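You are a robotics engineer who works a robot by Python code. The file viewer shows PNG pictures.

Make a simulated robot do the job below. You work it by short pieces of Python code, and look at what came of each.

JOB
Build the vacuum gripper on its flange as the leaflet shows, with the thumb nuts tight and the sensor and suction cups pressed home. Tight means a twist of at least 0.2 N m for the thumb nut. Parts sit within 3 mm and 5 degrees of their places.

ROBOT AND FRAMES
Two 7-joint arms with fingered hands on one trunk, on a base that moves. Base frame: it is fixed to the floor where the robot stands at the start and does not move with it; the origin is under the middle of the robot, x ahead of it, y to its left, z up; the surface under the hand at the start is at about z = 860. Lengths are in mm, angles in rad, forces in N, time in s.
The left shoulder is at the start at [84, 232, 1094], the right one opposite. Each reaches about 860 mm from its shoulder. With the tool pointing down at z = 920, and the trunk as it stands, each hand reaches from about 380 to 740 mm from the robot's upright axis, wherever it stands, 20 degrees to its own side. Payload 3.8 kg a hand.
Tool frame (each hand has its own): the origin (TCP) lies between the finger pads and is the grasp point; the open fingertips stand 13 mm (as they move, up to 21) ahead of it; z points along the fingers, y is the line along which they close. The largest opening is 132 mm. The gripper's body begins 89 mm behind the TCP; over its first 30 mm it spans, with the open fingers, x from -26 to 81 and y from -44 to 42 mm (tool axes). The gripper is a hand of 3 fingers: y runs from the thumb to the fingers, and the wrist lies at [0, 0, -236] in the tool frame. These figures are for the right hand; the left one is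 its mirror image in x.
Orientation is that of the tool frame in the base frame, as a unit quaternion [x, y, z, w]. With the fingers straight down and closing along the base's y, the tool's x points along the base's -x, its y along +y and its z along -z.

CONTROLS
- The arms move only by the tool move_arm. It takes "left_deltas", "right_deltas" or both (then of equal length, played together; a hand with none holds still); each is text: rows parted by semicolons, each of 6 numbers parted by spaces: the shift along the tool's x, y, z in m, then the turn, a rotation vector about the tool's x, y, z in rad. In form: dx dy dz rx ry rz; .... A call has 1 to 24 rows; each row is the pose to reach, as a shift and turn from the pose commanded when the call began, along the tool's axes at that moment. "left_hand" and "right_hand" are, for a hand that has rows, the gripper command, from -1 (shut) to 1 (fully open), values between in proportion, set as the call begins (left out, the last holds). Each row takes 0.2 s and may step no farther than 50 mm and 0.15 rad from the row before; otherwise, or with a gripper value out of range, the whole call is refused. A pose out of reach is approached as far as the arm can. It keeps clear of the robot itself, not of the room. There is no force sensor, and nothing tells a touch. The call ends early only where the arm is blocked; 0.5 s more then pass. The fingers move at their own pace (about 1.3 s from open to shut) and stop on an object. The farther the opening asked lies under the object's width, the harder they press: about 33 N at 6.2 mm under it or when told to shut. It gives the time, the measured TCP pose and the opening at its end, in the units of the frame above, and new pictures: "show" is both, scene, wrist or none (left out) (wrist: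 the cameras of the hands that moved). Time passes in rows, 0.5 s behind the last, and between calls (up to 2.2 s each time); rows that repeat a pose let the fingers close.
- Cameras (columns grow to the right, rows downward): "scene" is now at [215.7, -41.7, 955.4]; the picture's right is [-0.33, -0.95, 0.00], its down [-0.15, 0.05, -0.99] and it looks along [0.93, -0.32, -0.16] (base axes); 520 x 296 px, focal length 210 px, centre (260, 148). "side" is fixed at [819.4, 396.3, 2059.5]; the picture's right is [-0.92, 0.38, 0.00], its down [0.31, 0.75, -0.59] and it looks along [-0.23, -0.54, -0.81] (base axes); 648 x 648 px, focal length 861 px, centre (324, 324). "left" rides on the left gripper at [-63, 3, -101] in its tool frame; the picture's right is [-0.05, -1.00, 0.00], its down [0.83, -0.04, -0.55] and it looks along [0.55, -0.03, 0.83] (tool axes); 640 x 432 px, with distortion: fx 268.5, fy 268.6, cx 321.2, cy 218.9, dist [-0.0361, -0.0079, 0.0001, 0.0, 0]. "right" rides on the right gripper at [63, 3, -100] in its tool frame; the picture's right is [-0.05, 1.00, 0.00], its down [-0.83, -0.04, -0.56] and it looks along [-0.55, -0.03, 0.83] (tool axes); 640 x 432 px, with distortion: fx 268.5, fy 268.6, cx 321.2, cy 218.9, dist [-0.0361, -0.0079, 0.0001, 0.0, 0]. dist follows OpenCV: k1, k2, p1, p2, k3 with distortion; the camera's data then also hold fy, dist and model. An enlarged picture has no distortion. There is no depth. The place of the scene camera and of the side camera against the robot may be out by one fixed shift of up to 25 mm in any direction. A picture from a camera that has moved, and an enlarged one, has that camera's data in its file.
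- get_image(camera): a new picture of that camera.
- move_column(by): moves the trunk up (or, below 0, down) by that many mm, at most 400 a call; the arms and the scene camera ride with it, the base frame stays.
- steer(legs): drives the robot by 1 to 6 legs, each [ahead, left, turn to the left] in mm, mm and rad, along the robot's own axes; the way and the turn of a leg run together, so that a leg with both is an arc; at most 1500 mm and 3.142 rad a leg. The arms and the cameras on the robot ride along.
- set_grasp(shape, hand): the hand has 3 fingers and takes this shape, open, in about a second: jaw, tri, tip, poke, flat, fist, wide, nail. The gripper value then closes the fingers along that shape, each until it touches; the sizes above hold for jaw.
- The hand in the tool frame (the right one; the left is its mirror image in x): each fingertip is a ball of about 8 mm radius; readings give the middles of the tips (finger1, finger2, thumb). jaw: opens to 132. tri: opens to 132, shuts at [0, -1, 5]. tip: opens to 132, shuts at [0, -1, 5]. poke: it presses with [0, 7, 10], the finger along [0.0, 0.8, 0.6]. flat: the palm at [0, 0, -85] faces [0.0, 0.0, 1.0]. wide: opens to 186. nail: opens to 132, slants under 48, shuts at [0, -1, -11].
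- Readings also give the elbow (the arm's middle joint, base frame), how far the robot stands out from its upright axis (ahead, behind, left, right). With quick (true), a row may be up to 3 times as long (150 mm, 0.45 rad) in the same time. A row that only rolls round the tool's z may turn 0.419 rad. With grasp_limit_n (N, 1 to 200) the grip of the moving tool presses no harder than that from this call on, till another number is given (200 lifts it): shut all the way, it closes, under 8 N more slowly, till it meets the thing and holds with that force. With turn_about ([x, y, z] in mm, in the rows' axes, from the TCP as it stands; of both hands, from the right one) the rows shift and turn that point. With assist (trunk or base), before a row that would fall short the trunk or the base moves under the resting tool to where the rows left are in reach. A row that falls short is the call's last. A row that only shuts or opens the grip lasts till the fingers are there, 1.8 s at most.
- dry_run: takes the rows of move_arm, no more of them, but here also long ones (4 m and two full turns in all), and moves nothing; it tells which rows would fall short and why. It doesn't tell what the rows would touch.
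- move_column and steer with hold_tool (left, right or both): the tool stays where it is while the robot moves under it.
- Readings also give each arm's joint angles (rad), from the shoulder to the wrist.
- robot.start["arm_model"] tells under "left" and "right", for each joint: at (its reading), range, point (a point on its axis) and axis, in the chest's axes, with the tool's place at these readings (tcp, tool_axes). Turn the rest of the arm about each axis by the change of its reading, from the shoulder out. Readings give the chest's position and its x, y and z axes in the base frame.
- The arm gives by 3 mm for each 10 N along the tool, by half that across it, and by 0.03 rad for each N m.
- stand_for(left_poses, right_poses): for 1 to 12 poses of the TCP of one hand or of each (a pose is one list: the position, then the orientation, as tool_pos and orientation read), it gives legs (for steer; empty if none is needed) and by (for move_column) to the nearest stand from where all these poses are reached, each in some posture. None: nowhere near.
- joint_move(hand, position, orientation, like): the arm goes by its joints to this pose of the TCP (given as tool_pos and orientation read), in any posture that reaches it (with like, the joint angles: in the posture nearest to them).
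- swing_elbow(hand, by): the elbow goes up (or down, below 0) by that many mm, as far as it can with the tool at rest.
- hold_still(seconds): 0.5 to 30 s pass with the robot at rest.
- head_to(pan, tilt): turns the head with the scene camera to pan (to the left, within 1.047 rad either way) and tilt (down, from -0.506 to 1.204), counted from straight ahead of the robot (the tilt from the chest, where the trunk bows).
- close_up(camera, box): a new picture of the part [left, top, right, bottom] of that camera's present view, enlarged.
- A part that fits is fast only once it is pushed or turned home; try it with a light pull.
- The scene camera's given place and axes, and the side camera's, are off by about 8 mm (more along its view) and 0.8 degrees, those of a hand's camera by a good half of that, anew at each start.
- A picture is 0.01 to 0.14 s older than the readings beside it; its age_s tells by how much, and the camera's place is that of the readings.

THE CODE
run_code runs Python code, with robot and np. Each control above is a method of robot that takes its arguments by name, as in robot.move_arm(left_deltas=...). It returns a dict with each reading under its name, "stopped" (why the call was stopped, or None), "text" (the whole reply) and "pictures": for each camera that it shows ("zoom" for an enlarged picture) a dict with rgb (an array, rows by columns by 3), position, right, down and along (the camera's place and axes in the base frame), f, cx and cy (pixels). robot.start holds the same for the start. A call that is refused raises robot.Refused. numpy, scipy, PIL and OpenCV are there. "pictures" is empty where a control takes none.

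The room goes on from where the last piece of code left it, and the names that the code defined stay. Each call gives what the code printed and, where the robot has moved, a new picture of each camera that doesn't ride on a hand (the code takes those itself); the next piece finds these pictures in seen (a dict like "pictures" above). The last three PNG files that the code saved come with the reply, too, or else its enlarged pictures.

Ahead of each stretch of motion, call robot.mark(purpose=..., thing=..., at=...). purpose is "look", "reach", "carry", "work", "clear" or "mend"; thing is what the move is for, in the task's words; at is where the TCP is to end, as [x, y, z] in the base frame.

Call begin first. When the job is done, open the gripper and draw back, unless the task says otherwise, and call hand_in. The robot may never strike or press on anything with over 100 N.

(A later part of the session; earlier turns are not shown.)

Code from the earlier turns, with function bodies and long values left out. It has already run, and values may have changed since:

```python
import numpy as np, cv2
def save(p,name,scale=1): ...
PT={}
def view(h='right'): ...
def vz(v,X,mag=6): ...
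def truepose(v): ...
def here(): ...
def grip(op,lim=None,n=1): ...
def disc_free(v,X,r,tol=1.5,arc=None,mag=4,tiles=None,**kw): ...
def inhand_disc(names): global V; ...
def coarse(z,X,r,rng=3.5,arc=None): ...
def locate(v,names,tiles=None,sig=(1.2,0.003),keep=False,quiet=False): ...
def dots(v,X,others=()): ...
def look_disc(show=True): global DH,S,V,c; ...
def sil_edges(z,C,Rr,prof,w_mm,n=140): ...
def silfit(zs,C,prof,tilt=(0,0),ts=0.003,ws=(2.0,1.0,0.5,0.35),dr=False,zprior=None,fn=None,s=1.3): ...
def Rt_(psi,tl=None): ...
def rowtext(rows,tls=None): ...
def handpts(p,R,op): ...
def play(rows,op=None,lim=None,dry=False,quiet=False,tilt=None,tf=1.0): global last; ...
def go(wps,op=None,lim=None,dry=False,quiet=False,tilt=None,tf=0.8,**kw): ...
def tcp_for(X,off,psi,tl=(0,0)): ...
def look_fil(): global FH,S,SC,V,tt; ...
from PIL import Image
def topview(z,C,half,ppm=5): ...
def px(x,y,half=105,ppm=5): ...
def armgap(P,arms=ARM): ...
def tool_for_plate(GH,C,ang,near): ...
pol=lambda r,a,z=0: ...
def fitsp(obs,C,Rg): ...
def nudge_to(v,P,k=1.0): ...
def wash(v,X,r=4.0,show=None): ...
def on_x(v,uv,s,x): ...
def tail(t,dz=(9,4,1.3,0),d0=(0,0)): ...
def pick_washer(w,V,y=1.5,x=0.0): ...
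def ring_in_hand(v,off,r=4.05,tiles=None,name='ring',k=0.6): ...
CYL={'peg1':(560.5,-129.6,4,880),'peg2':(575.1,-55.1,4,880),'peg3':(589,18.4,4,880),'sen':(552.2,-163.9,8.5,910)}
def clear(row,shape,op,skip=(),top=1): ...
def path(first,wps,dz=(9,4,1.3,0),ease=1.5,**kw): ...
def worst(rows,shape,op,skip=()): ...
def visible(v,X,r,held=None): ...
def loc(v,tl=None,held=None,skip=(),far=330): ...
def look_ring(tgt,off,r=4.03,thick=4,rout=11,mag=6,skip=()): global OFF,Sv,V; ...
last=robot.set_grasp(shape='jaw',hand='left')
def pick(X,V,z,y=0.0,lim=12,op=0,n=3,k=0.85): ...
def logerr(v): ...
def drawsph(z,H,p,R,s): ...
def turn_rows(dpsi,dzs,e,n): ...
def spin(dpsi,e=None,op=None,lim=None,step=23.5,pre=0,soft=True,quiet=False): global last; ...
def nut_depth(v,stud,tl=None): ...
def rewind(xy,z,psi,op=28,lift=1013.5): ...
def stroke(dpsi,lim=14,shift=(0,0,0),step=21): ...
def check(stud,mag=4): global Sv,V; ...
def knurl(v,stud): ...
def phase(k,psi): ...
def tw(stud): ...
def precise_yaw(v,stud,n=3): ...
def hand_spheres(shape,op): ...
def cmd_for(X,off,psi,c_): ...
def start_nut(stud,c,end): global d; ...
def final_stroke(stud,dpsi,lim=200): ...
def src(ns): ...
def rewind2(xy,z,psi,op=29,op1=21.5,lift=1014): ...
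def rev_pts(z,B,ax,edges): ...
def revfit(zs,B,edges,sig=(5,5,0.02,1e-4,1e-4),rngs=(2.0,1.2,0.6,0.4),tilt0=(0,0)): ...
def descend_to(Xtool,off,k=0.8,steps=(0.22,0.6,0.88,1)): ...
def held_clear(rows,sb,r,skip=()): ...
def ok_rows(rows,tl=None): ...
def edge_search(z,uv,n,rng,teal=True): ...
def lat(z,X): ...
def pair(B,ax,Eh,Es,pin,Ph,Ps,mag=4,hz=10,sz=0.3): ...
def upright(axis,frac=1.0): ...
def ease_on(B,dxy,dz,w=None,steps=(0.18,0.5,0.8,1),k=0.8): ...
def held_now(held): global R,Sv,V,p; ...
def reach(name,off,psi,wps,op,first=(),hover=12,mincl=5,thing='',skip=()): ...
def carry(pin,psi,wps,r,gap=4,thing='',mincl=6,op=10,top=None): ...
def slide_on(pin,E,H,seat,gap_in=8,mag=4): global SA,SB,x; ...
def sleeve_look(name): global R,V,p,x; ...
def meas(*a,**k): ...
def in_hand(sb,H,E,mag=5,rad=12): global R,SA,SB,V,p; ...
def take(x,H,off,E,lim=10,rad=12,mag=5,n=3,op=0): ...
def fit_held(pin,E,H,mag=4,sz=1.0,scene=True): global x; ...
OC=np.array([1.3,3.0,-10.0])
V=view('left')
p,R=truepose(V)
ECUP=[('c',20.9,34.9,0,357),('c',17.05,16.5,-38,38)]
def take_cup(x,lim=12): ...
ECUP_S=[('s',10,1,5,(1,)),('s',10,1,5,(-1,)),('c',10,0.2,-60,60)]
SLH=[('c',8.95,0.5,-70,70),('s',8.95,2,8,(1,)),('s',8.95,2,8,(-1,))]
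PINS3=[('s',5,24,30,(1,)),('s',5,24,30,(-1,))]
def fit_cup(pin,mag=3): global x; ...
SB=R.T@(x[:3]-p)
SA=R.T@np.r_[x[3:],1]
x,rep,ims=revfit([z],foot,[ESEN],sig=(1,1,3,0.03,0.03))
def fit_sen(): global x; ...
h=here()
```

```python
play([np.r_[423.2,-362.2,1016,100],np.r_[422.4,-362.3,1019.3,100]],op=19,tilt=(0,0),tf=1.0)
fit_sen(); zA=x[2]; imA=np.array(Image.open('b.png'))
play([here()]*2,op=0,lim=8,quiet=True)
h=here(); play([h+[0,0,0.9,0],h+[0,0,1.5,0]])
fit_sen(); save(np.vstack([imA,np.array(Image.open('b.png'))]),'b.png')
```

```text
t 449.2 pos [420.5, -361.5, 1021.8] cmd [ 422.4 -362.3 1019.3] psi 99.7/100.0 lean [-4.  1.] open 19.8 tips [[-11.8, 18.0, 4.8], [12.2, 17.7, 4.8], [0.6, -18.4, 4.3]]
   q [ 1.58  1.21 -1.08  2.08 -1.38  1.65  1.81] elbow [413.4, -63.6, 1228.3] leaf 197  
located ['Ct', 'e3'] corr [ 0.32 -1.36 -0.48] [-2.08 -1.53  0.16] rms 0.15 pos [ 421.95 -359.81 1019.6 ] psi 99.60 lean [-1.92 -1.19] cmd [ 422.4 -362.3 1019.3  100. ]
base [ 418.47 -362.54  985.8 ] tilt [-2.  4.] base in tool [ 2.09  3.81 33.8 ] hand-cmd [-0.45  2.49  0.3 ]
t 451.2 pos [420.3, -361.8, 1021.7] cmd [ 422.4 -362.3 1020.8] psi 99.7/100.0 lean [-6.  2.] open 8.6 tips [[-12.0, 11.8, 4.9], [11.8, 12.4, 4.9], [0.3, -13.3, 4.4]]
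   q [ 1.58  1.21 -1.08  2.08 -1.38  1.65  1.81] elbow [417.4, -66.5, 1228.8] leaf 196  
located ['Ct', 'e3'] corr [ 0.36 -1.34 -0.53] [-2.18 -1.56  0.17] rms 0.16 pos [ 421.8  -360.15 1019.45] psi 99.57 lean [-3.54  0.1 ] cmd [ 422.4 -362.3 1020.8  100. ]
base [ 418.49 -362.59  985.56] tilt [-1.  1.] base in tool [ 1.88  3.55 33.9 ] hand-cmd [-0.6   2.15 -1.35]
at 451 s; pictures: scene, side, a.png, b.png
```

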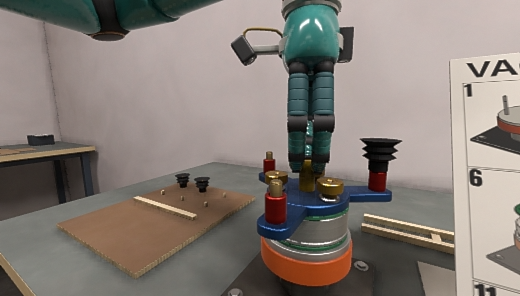

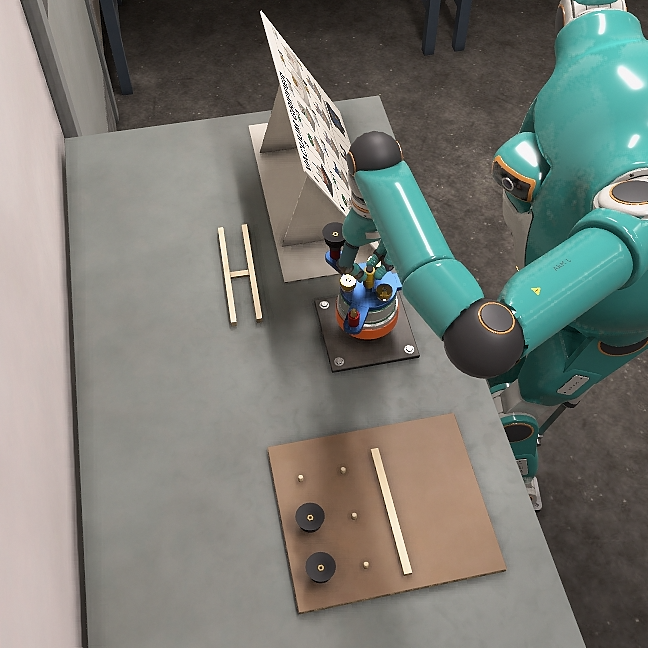

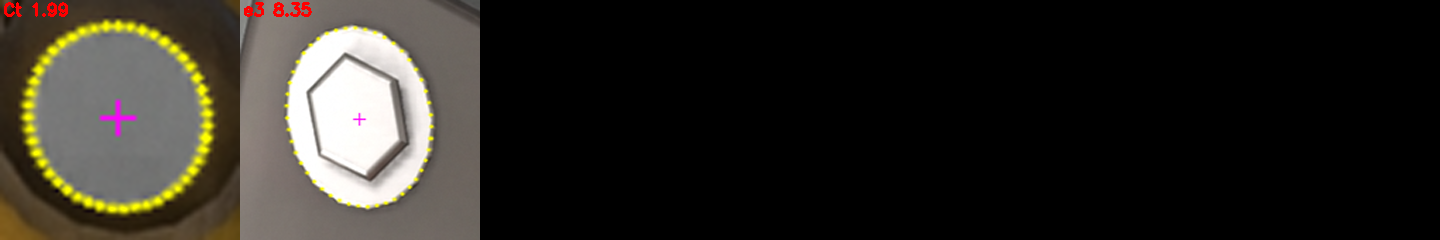

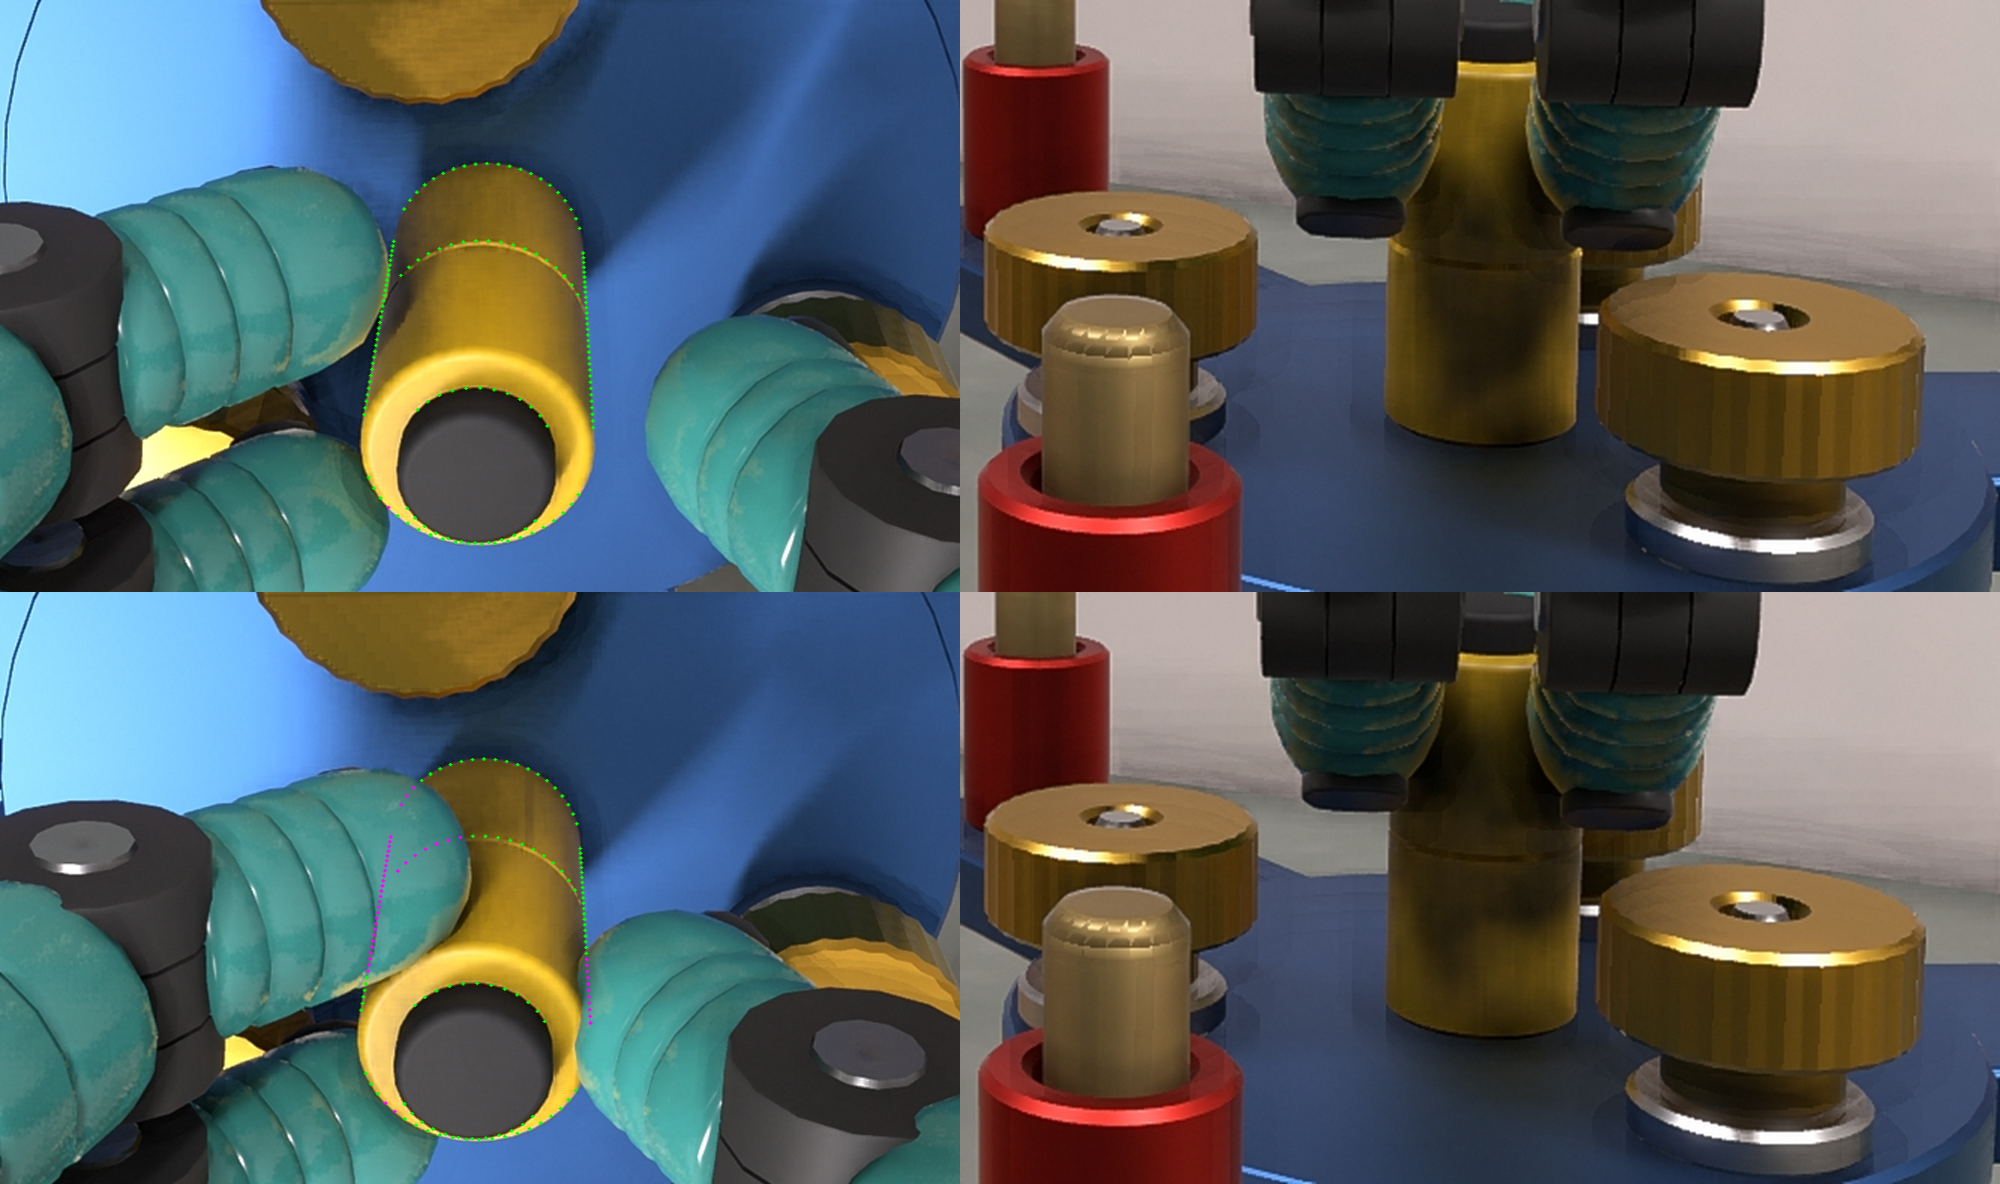

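```python
robot.mark(purpose='clear',thing='sensor',at=[422.,-362.,1045.])
z0=p.copy(); sb0=R.T@(x[:3]-p)
grip(25)
fit_sen(); print('hand sprang by',p-z0,'sensor moved in tool by',R.T@(x[:3]-p)-sb0)
```

```text
t 452.4 pos [422.2, -362.6, 1021.3] cmd [ 422.4 -362.3 1020.8] psi 99.7/100.0 lean [-4.  1.] open 24.0 tips [[-11.8, 21.1, 4.7], [12.4, 20.0, 6.4], [0.6, -22.2, 3.6]]
   q [ 1.58  1.21 -1.08  2.08 -1.38  1.65  1.81] elbow [415.7, -67.8, 1227.1] leaf 196  
located ['Ct', 'e3'] corr [ 1.53  0.06 -0.42] [-0.99 -0.64 -0.18] rms 0.07 pos [ 422.17 -361.09 1019.98] psi 99.65 lean [-2.47 -0.28] cmd [ 422.4 -362.3 1020.8  100. ]
base [ 418.46 -362.55  985.51] tilt [-1.  3.] base in tool [ 0.82  3.82 34.48] hand-cmd [-0.23  1.21 -0.82]
hand sprang by [ 0.37 -0.94  0.53] sensor moved in tool by [-1.06  0.26  0.58]
at 452 s; pictures: scene, side, a.png, b.png
```

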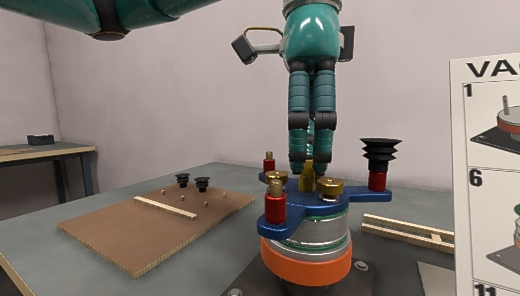

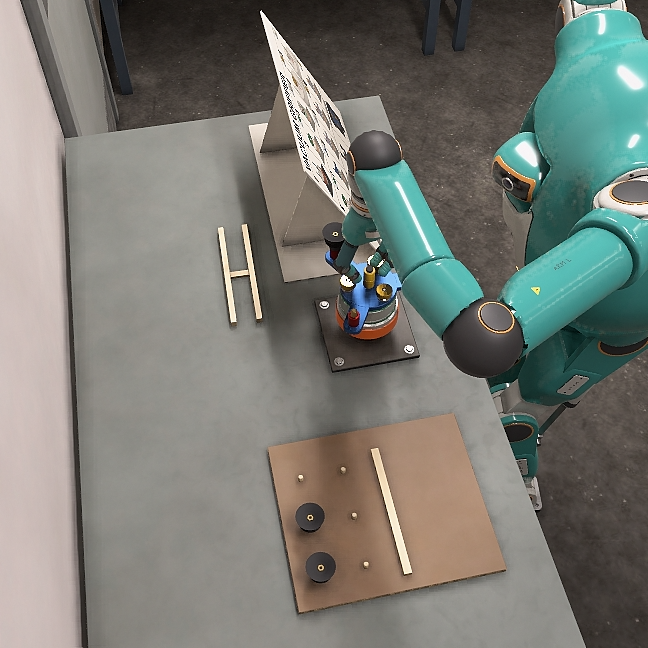

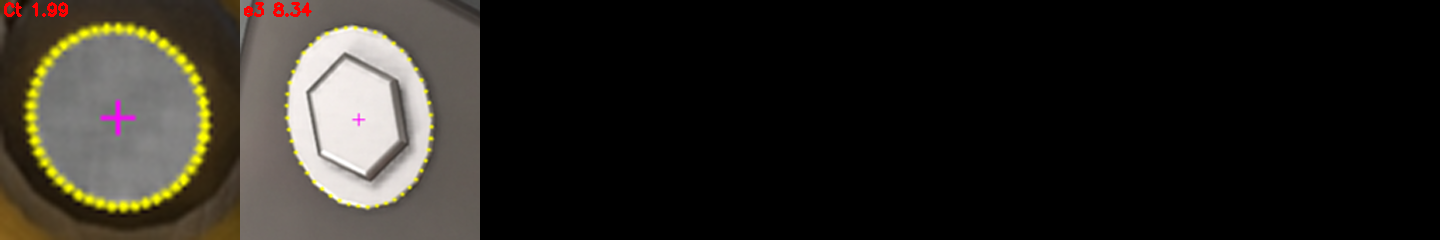

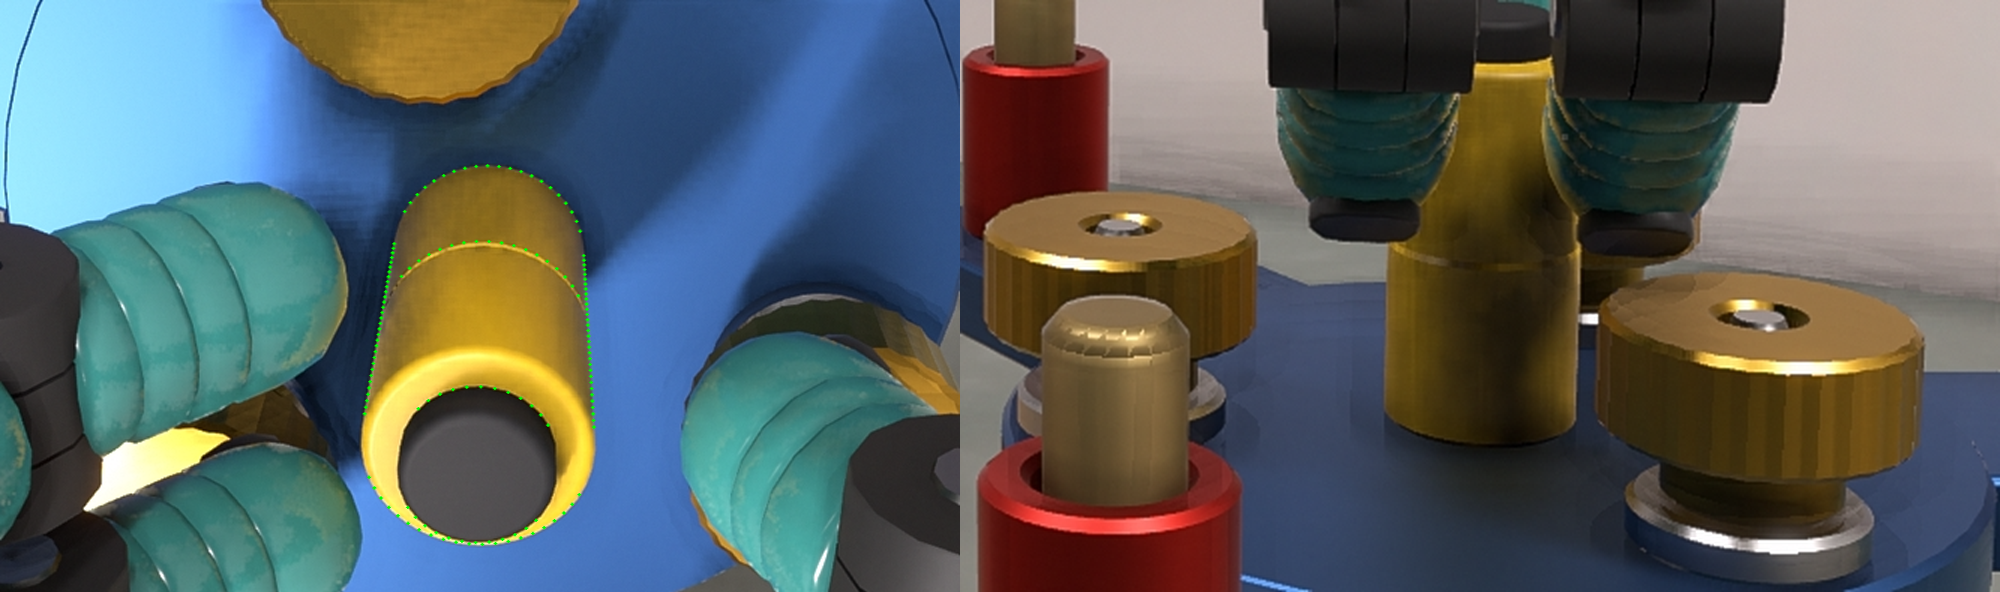

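```python
h=here()
reach('cup2',OC,85,[np.r_[440,-335,1058,98],np.r_[612,-105,990,87]],50,first=[h+[0,0,6,0],h+[0,0,21,0]],thing='suction cup',hover=22,mincl=2,skip=('P0',)) if False else None
play([h+[0,0,6,0],h+[0,0,18,0],h+[0,0,25,0]],quiet=True)
reach('cup2',OC,85,[np.r_[450,-322,1058,98],np.r_[612,-105,990,87]],50,thing='suction cup',hover=22)
def cup_look(name):
    global V,p,R,x
    V=view('left'); p,R=truepose(V); B=np.r_[PT[name][:2],870.6]
    z=vz(V,B+[0,0,25],3); x,rep,ims=revfit([z],B,[ECUP],sig=(5,5,1.5,1e-4,1e-4),rngs=(3.5,2,1.2,0.6,0.4)); print(x,rep,'top in tool',R.T@(x[:3]+[0,0,34.9]-p)); save(ims[0],'b.png')
cup_look('cup2')
```

```text
(16.9, 'P0')
[[431.0, -350.0, 1052.0, 99.0], [452.0, -320.0, 1058.0, 98.0], [474.0, -289.0, 1055.0, 96.0], [496.0, -259.0, 1050.0, 95.0], [518.0, -229.0, 1043.0, 93.0], [540.0, -199.0, 1034.0, 92.0], [562.0, -170.0, 1024.0, 90.0], [584.0, -142.0, 1012.0, 89.0], [605.0, -114.0, 997.0, 87.0], [623.0, -90.0, 974.0, 86.0], [637.0, -73.0, 943.0, 85.0], [641.0, -68.0, 929.0, 85.0], [641.0, -68.0, 920.0, 85.0], [641.0, -68.0, 917.0, 85.0]]
14 rows: every row is in reach | leaf 108
t 456.8 pos [639.3, -68.0, 917.1] cmd [641.5 -67.7 917.2] psi 84.9/85.0 lean [-6.  0.] open 49.0 tips [[-11.9, 33.2, 5.9], [12.0, 33.4, 6.2], [0.1, -34.3, 3.6]]
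   q [ 1.17  1.47 -1.1   1.23 -1.45  1.42  0.35] elbow [364.2, 30.7, 1196.1] leaf 462  
[638.94 -65.29 870.74  -0.    -0.  ] [[(-0.0, 72), (0.0, 16)]] top in tool [ 0.79  3.08 10.18]
at 457 s; pictures: scene, side, b.png
```

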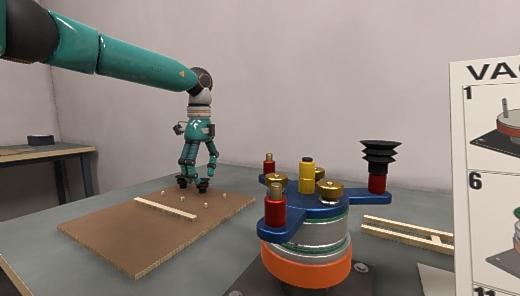

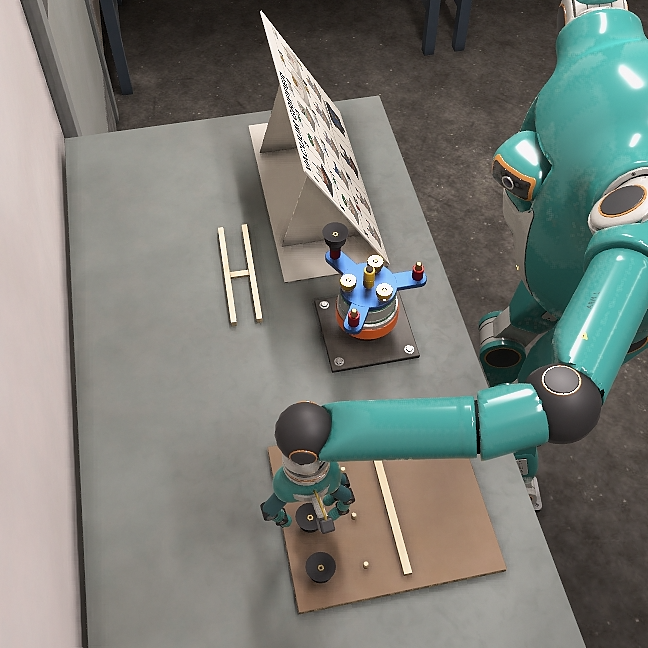

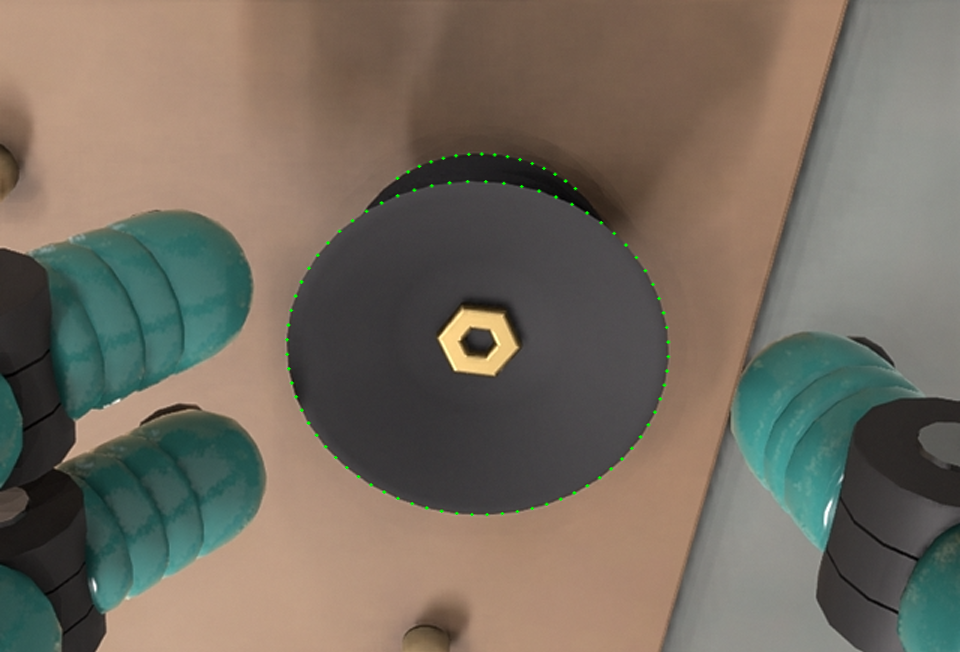

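```python
CYL.pop('cup2'); take_cup(x)
assert 27<last['left_opening']<34 and abs(SB[2]-24)<3.5 and np.hypot(SA[0],SA[1])<0.08
carry('Pc',92,[np.r_[634,-78,965,86],np.r_[560,-182,1050,89],np.r_[488,-280,1072,91]],18,thing='suction cup',op=31)
held_now([1.3,2.6,0,24]); foot=np.r_[PT['Pc'][:2],984.85]
dd,xh,ph,xs,ps=pair(p+R@SB,R@SA,ECUP,ECUP_S,foot,SLH,PINS3,mag=3,hz=12,sz=1.0); print('moved in hand',R.T@(xh[:3]-p)-SB,'pin',PT['Pc'])
```

```text
t 459.9 pos [641.2, -68.2, 897.4] cmd [641.4 -67.3 897. ] psi 84.9/85.0 lean [-6.  0.] open 28.4 tips [[-11.8, 24.6, 4.9], [12.1, 24.4, 4.7], [-0.2, -22.0, 3.7]]
   q [ 1.14  1.45 -1.11  1.22 -1.45  1.39  0.35] elbow [366.3, 29.1, 1186.3] leaf 462  
located [] corr [0. 0. 0.] [0. 0. 0.] rms 0.00 pos [642.39 -64.95 895.6 ] psi 84.79 lean [-1.95 -0.24] cmd [641.43 -67.26 897.02  85.  ]
[639.05 -64.   870.77  -0.02  -0.03] [-23.19 -26.  ] [[(-0.0, 50), (0.01, 15)]]
top in tool [  0.34   4.16 -10.06] base in tool [-0.66  3.37 24.83]
tilt [-29.  22.   0.] (29.7, 'sC') (14.1, 'sC') (16.7, 'Pc')
[[641.0, -67.0, 900.0, 85.0], [641.0, -67.0, 909.0, 85.0], [641.0, -68.0, 925.0, 85.0], [635.0, -77.0, 961.0, 86.0], [623.0, -94.0, 991.0, 87.0], [605.0, -119.0, 1014.0, 87.0], [586.0, -145.0, 1032.0, 88.0], [566.0, -173.0, 1047.0, 89.0], [545.0, -202.0, 1057.0, 89.0], [522.0, -232.0, 1065.0, 90.0], [500.0, -261.0, 1071.0, 91.0], [481.0, -293.0, 1068.0, 91.0], [475.0, -304.0, 1059.0, 92.0], [475.0, -304.0, 1050.0, 92.0], [475.0, -304.0, 1047.0, 92.0], [475.0, -304.0, 1046.0, 92.0]]
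16 rows: every row is in reach | leaf 148
t 463.3 pos [475.1, -305.8, 1046.2] cmd [ 475.3 -304.3 1046.1] psi 91.6/92.0 lean [-26. -30.] open 29.0 tips [[-12.0, 23.8, 4.2], [11.7, 23.2, 4.8], [-0.2, -22.0, 3.7]]
   q [ 1.53  1.38 -1.03  1.95 -1.32  1.68  1.39] elbow [390.0, -19.4, 1240.8] leaf 258  
located ['e2', 'e3'] corr [ 0.03 -0.74  0.48] [-0.77  0.33  0.9 ] rms 0.15 pos [ 476.08 -303.46 1045.69] psi 91.55 lean [-24.33 -30.  ] cmd [ 475.27 -304.3  1046.13   92.  ]
hand: part [ 472.51 -304.19 1021.29] tilt [ 6. 18.] pin [ 470.81 -302.54] diff [ 1.7  -1.65] | scene lateral 2.37 (hand says 2.06), tilt lateral -16 (hand -16), base over foot 36.85
   res [[(0.0, 48), (0.01, 16)]] [[(-0.01, 21), (0.01, 7), (0.12, 7)]] [[(-0.05, 5), (0.07, 5), (0.0, 21)]] [[(-0.06, 7), (0.06, 7)]]
   combined offset [ 1.69 -1.95]
moved in hand [ 0.57 -0.39 -0.35] pin [ 471.   -302.53 1017.6 ]
at 463 s; pictures: scene, side, a.png, b.png
```

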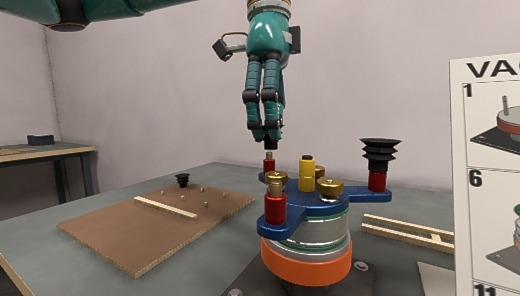

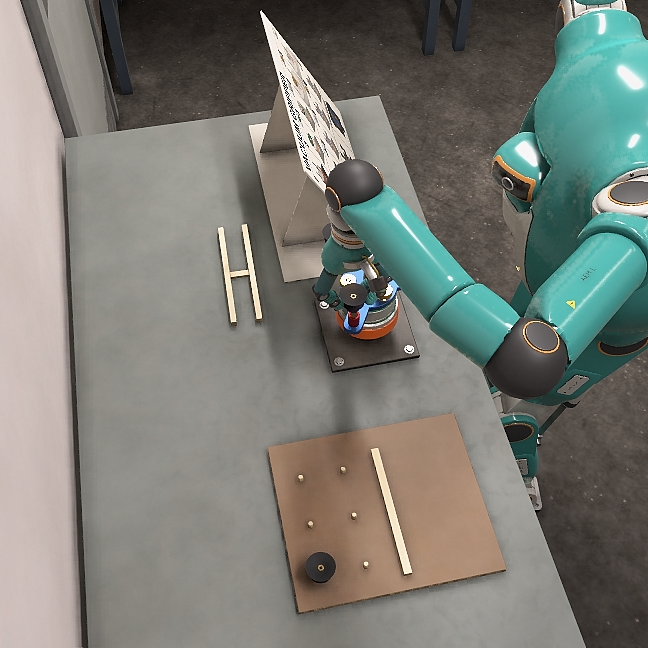

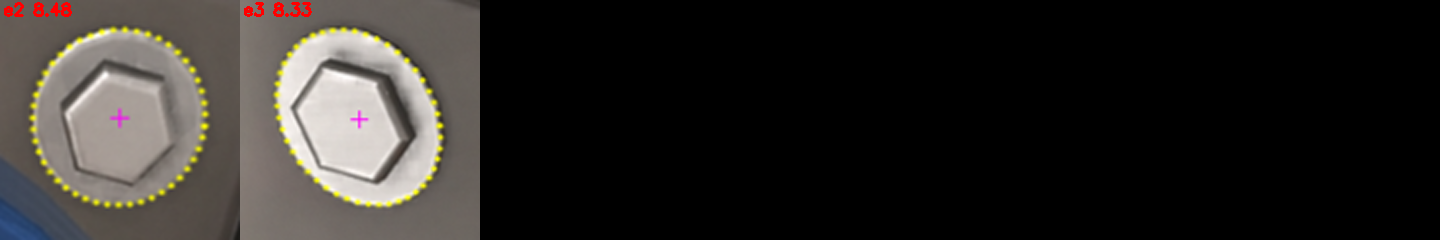

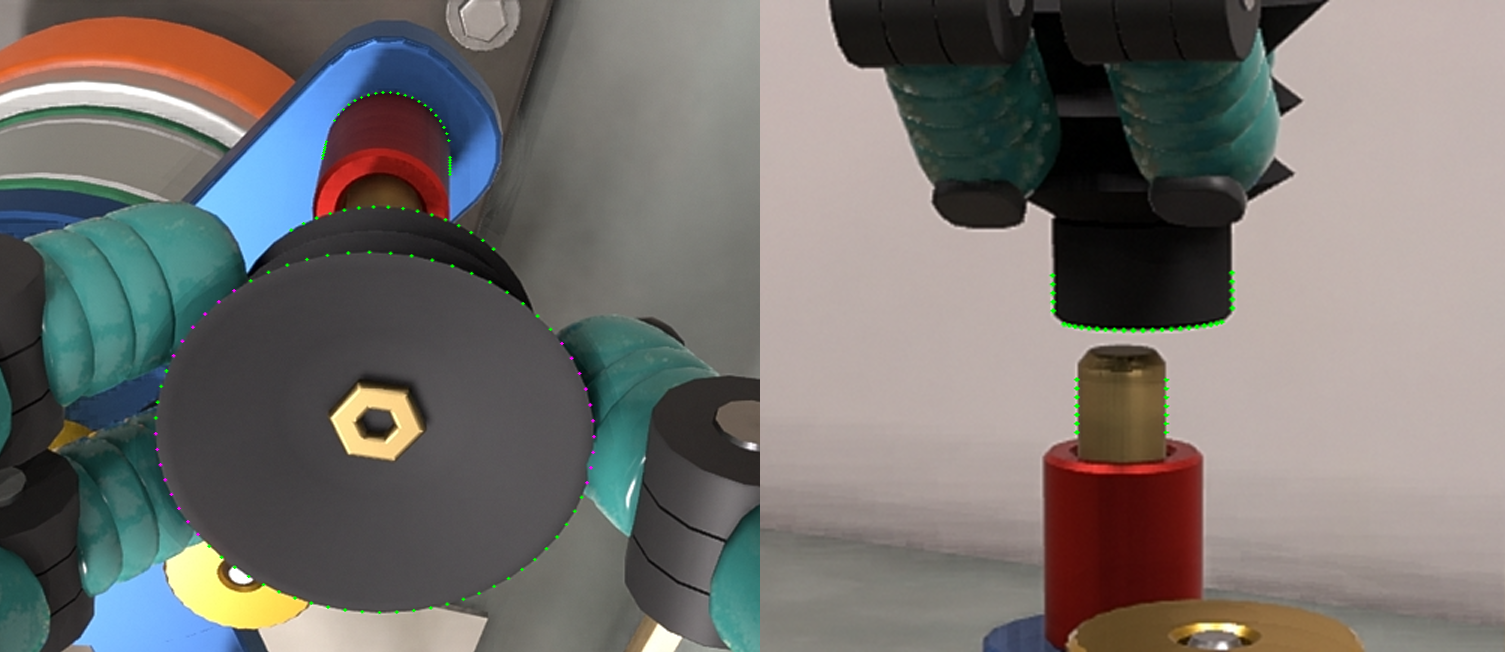

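```python
SB=R.T@(xh[:3]-p); SA=R.T@np.r_[xh[3:],1]
ease_on(xh[:3],dd,-7.5,upright(np.r_[xh[3:],1]),steps=(0.04,0.2,0.55,0.87,1),k=0.8)
fit_cup('Pc')
```

```text
t 464.6 pos [473.1, -303.9, 1039.2] cmd [ 473.8 -303.2 1038.7] psi 91.9/92.0 lean [-14. -12.] open 27.6 tips [[-12.9, 23.6, 4.6], [12.2, 22.0, 3.9], [-0.3, -20.6, 4.8]]
   q [ 1.52  1.38 -1.04  1.97 -1.34  1.67  1.41] elbow [391.0, -16.0, 1234.4] leaf 250  
located ['Bt', 'e2', 'e3'] corr [-0.97 -0.47 -0.68] [-0.84  0.04 -0.02] rms 0.11 pos [ 473.98 -301.63 1038.28] psi 91.88 lean [-13.47 -12.92] cmd [ 473.77 -303.18 1038.67   92.  ]
base [ 470.61 -302.19 1014.94] tilt [-13.  11.] off pin [-0.39  0.34] moved in hand [ 0.24  0.08 -1.1 ] hand-cmd [ 0.2   1.55 -0.39] [[(0.0, 43), (-0.0, 16)]]
at 465 s; pictures: scene, side, a.png, b.png
```

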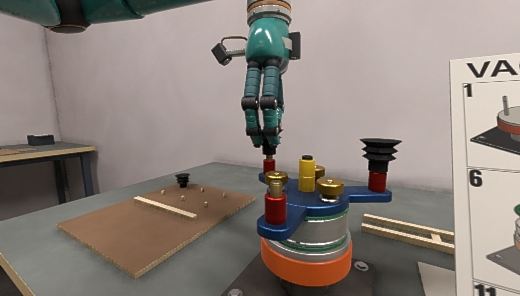

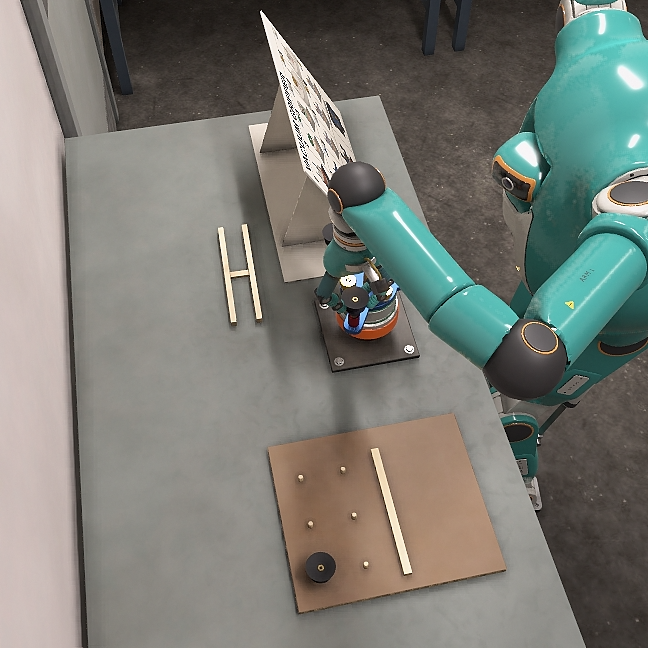

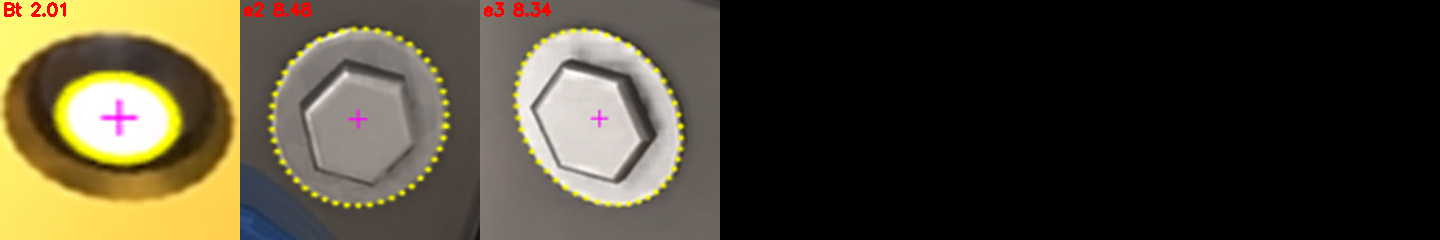

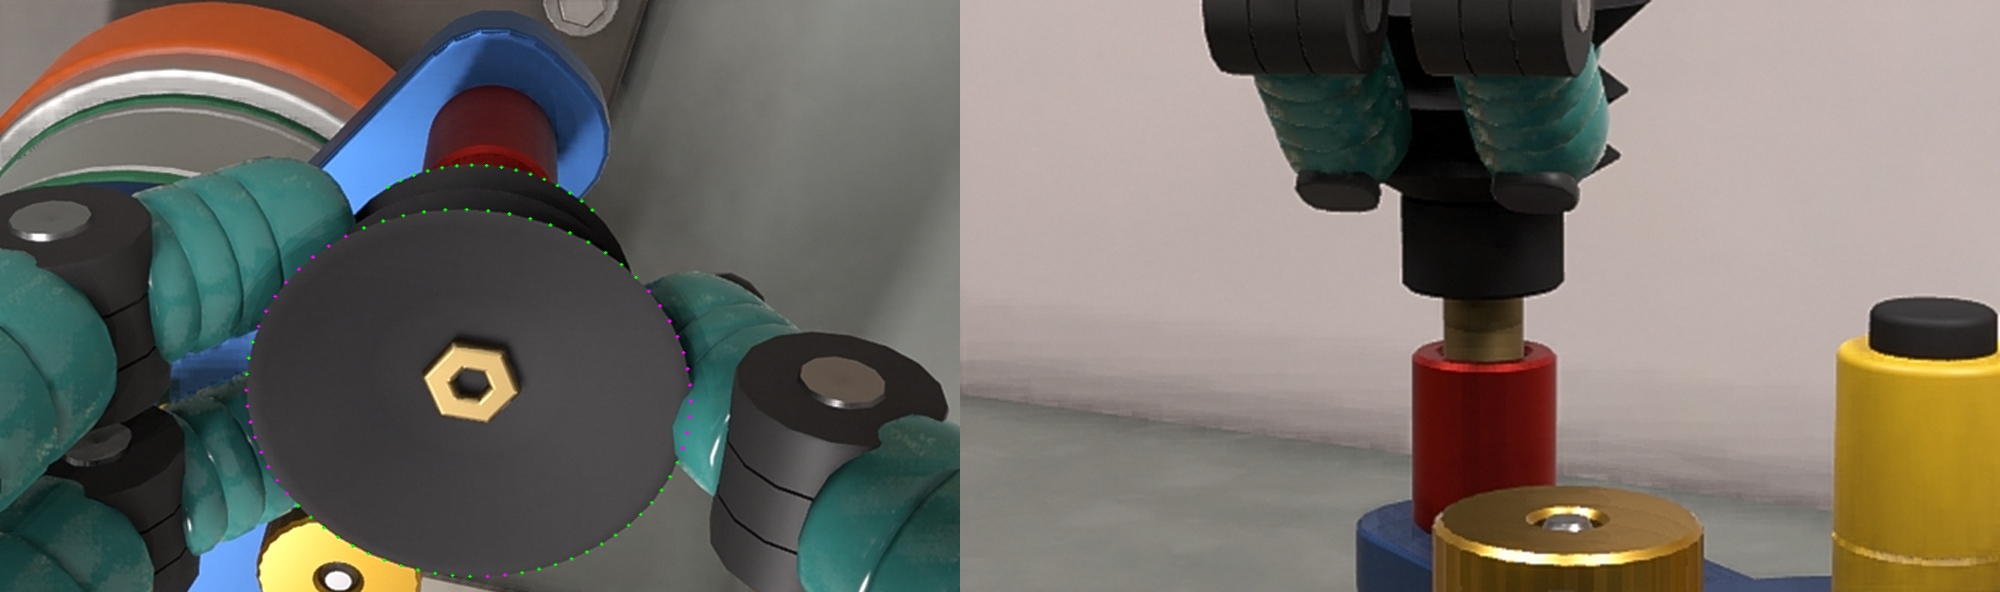

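```python
robot.mark(purpose='work',thing='suction cup',at=[474.,-302.,1028.])
SB=R.T@(x[:3]-p); SA=R.T@np.r_[x[3:],1]
h=here()
play([h+[0.9*s,0,-z,0] for z,s in ((1,0),(3.5,0.2),(7,0.5),(10.5,0.8),(13.5,1),(15.5,1),(16.3,1))],op=0,lim=24)
fit_cup('Pc')
```

```text
t 466.2 pos [474.7, -303.4, 1028.2] cmd [ 474.7 -303.2 1022.4] psi 91.9/92.0 lean [-14. -12.] open 24.9 tips [[-12.4, 19.6, 3.4], [12.7, 18.7, 3.1], [0.6, -16.4, 3.2]]
   q [ 1.5   1.37 -1.04  1.97 -1.36  1.66  1.41] elbow [394.5, -16.2, 1234.7] leaf 245  
located ['Bt', 'e2', 'e3'] corr [-0.55  0.13  0.47] [ 0.52  0.65 -0.18] rms 0.10 pos [ 474.83 -301.75 1027.4 ] psi 91.88 lean [-13.8  -12.78] cmd [ 474.67 -303.18 1022.37   92.  ]
base [ 471.   -302.39 1007.11] tilt [1. 0.] off pin [-0.    0.14] moved in hand [ 0.11  0.5  -3.04] hand-cmd [0.15 1.43 5.04] [[(-0.0, 41), (0.02, 15)]]
at 466 s; pictures: scene, side, a.png, b.png
```

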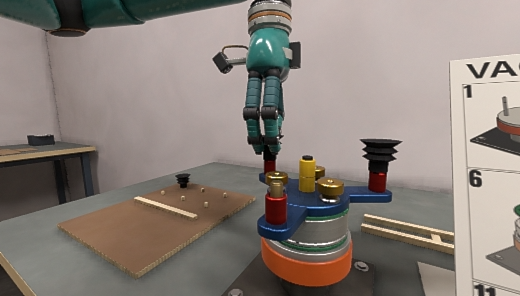

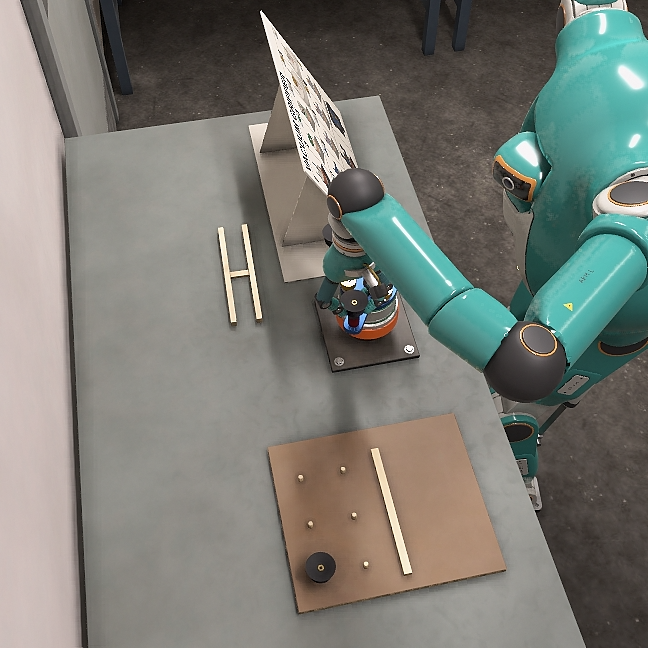

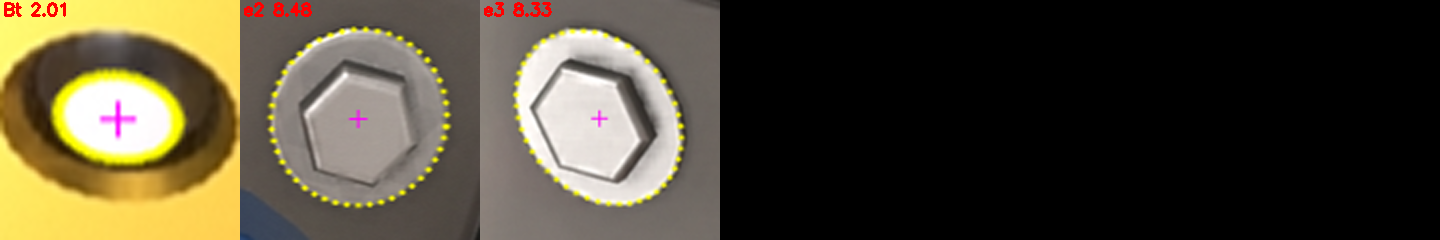

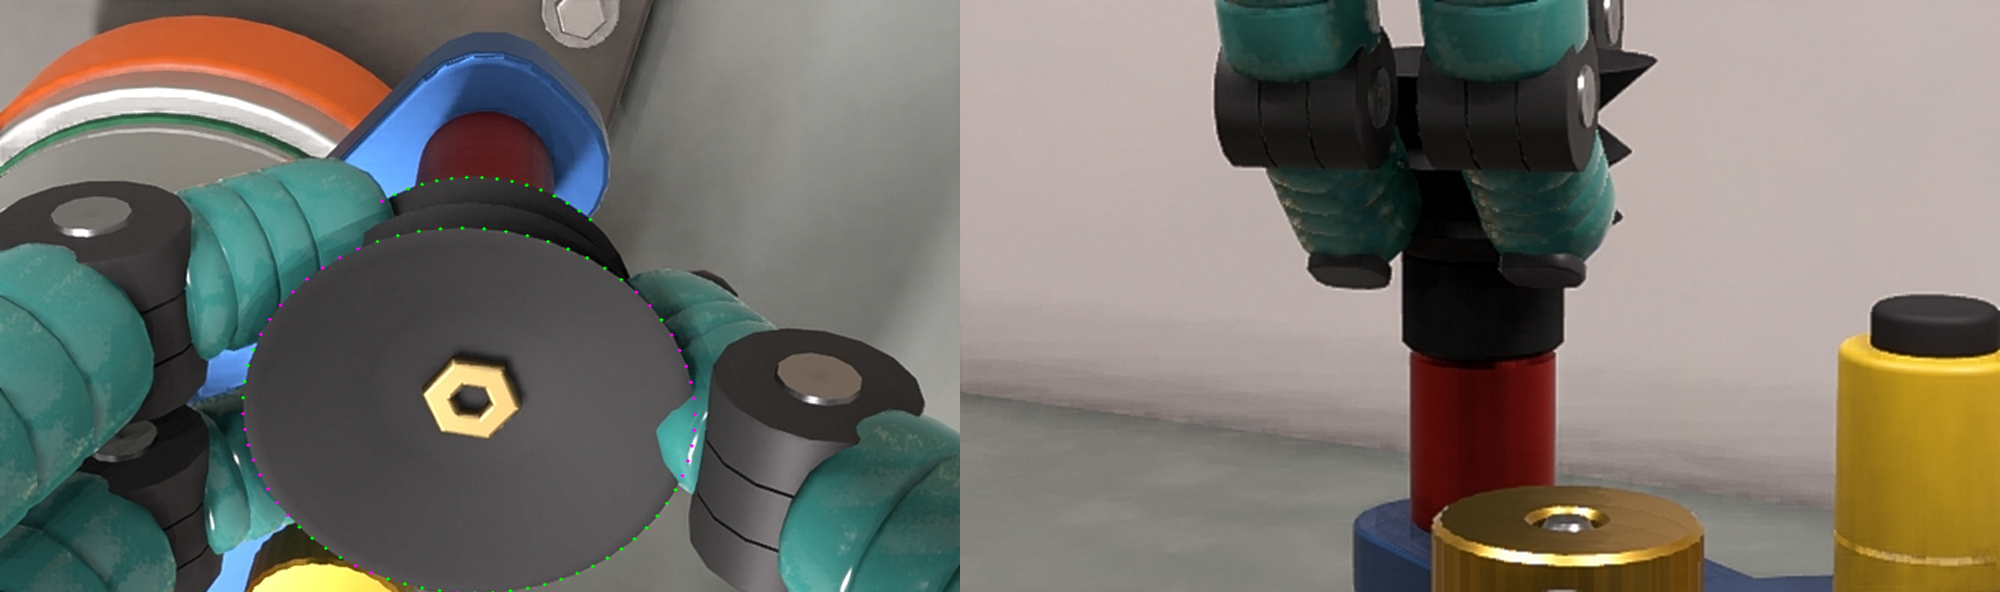

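```python
SB=R.T@(x[:3]-p); SA=R.T@np.r_[x[3:],1]
h=here()
play([np.r_[h[0],h[1],zz,h[3]] for zz in (1026,1029.3,1030.4)])
fit_cup('Pc')
```

```text
t 466.9 pos [473.7, -303.0, 1029.2] cmd [ 474.7 -303.2 1030.4] psi 91.9/92.0 lean [-20.  -9.] open 24.7 tips [[-12.4, 19.6, 3.4], [12.7, 18.7, 3.1], [0.6, -16.4, 3.2]]
   q [ 1.5   1.37 -1.04  1.97 -1.36  1.66  1.41] elbow [394.5, -16.2, 1234.7] leaf 245  
located ['Bt', 'e2', 'e3'] corr [ 0.63 -0.49 -0.31] [-0.56 -1.02 -0.43] rms 0.10 pos [ 474.95 -301.38 1028.42] psi 91.87 lean [-17.71 -11.05] cmd [ 474.67 -303.18 1030.4    92.  ]
base [ 470.95 -302.04 1007.5 ] tilt [ 4. -0.] off pin [-0.05  0.49] moved in hand [0.04 0.08 0.65] hand-cmd [ 0.27  1.8  -1.98] [[(-0.01, 39), (0.01, 14)]]
at 467 s; pictures: scene, side, a.png, b.png
```

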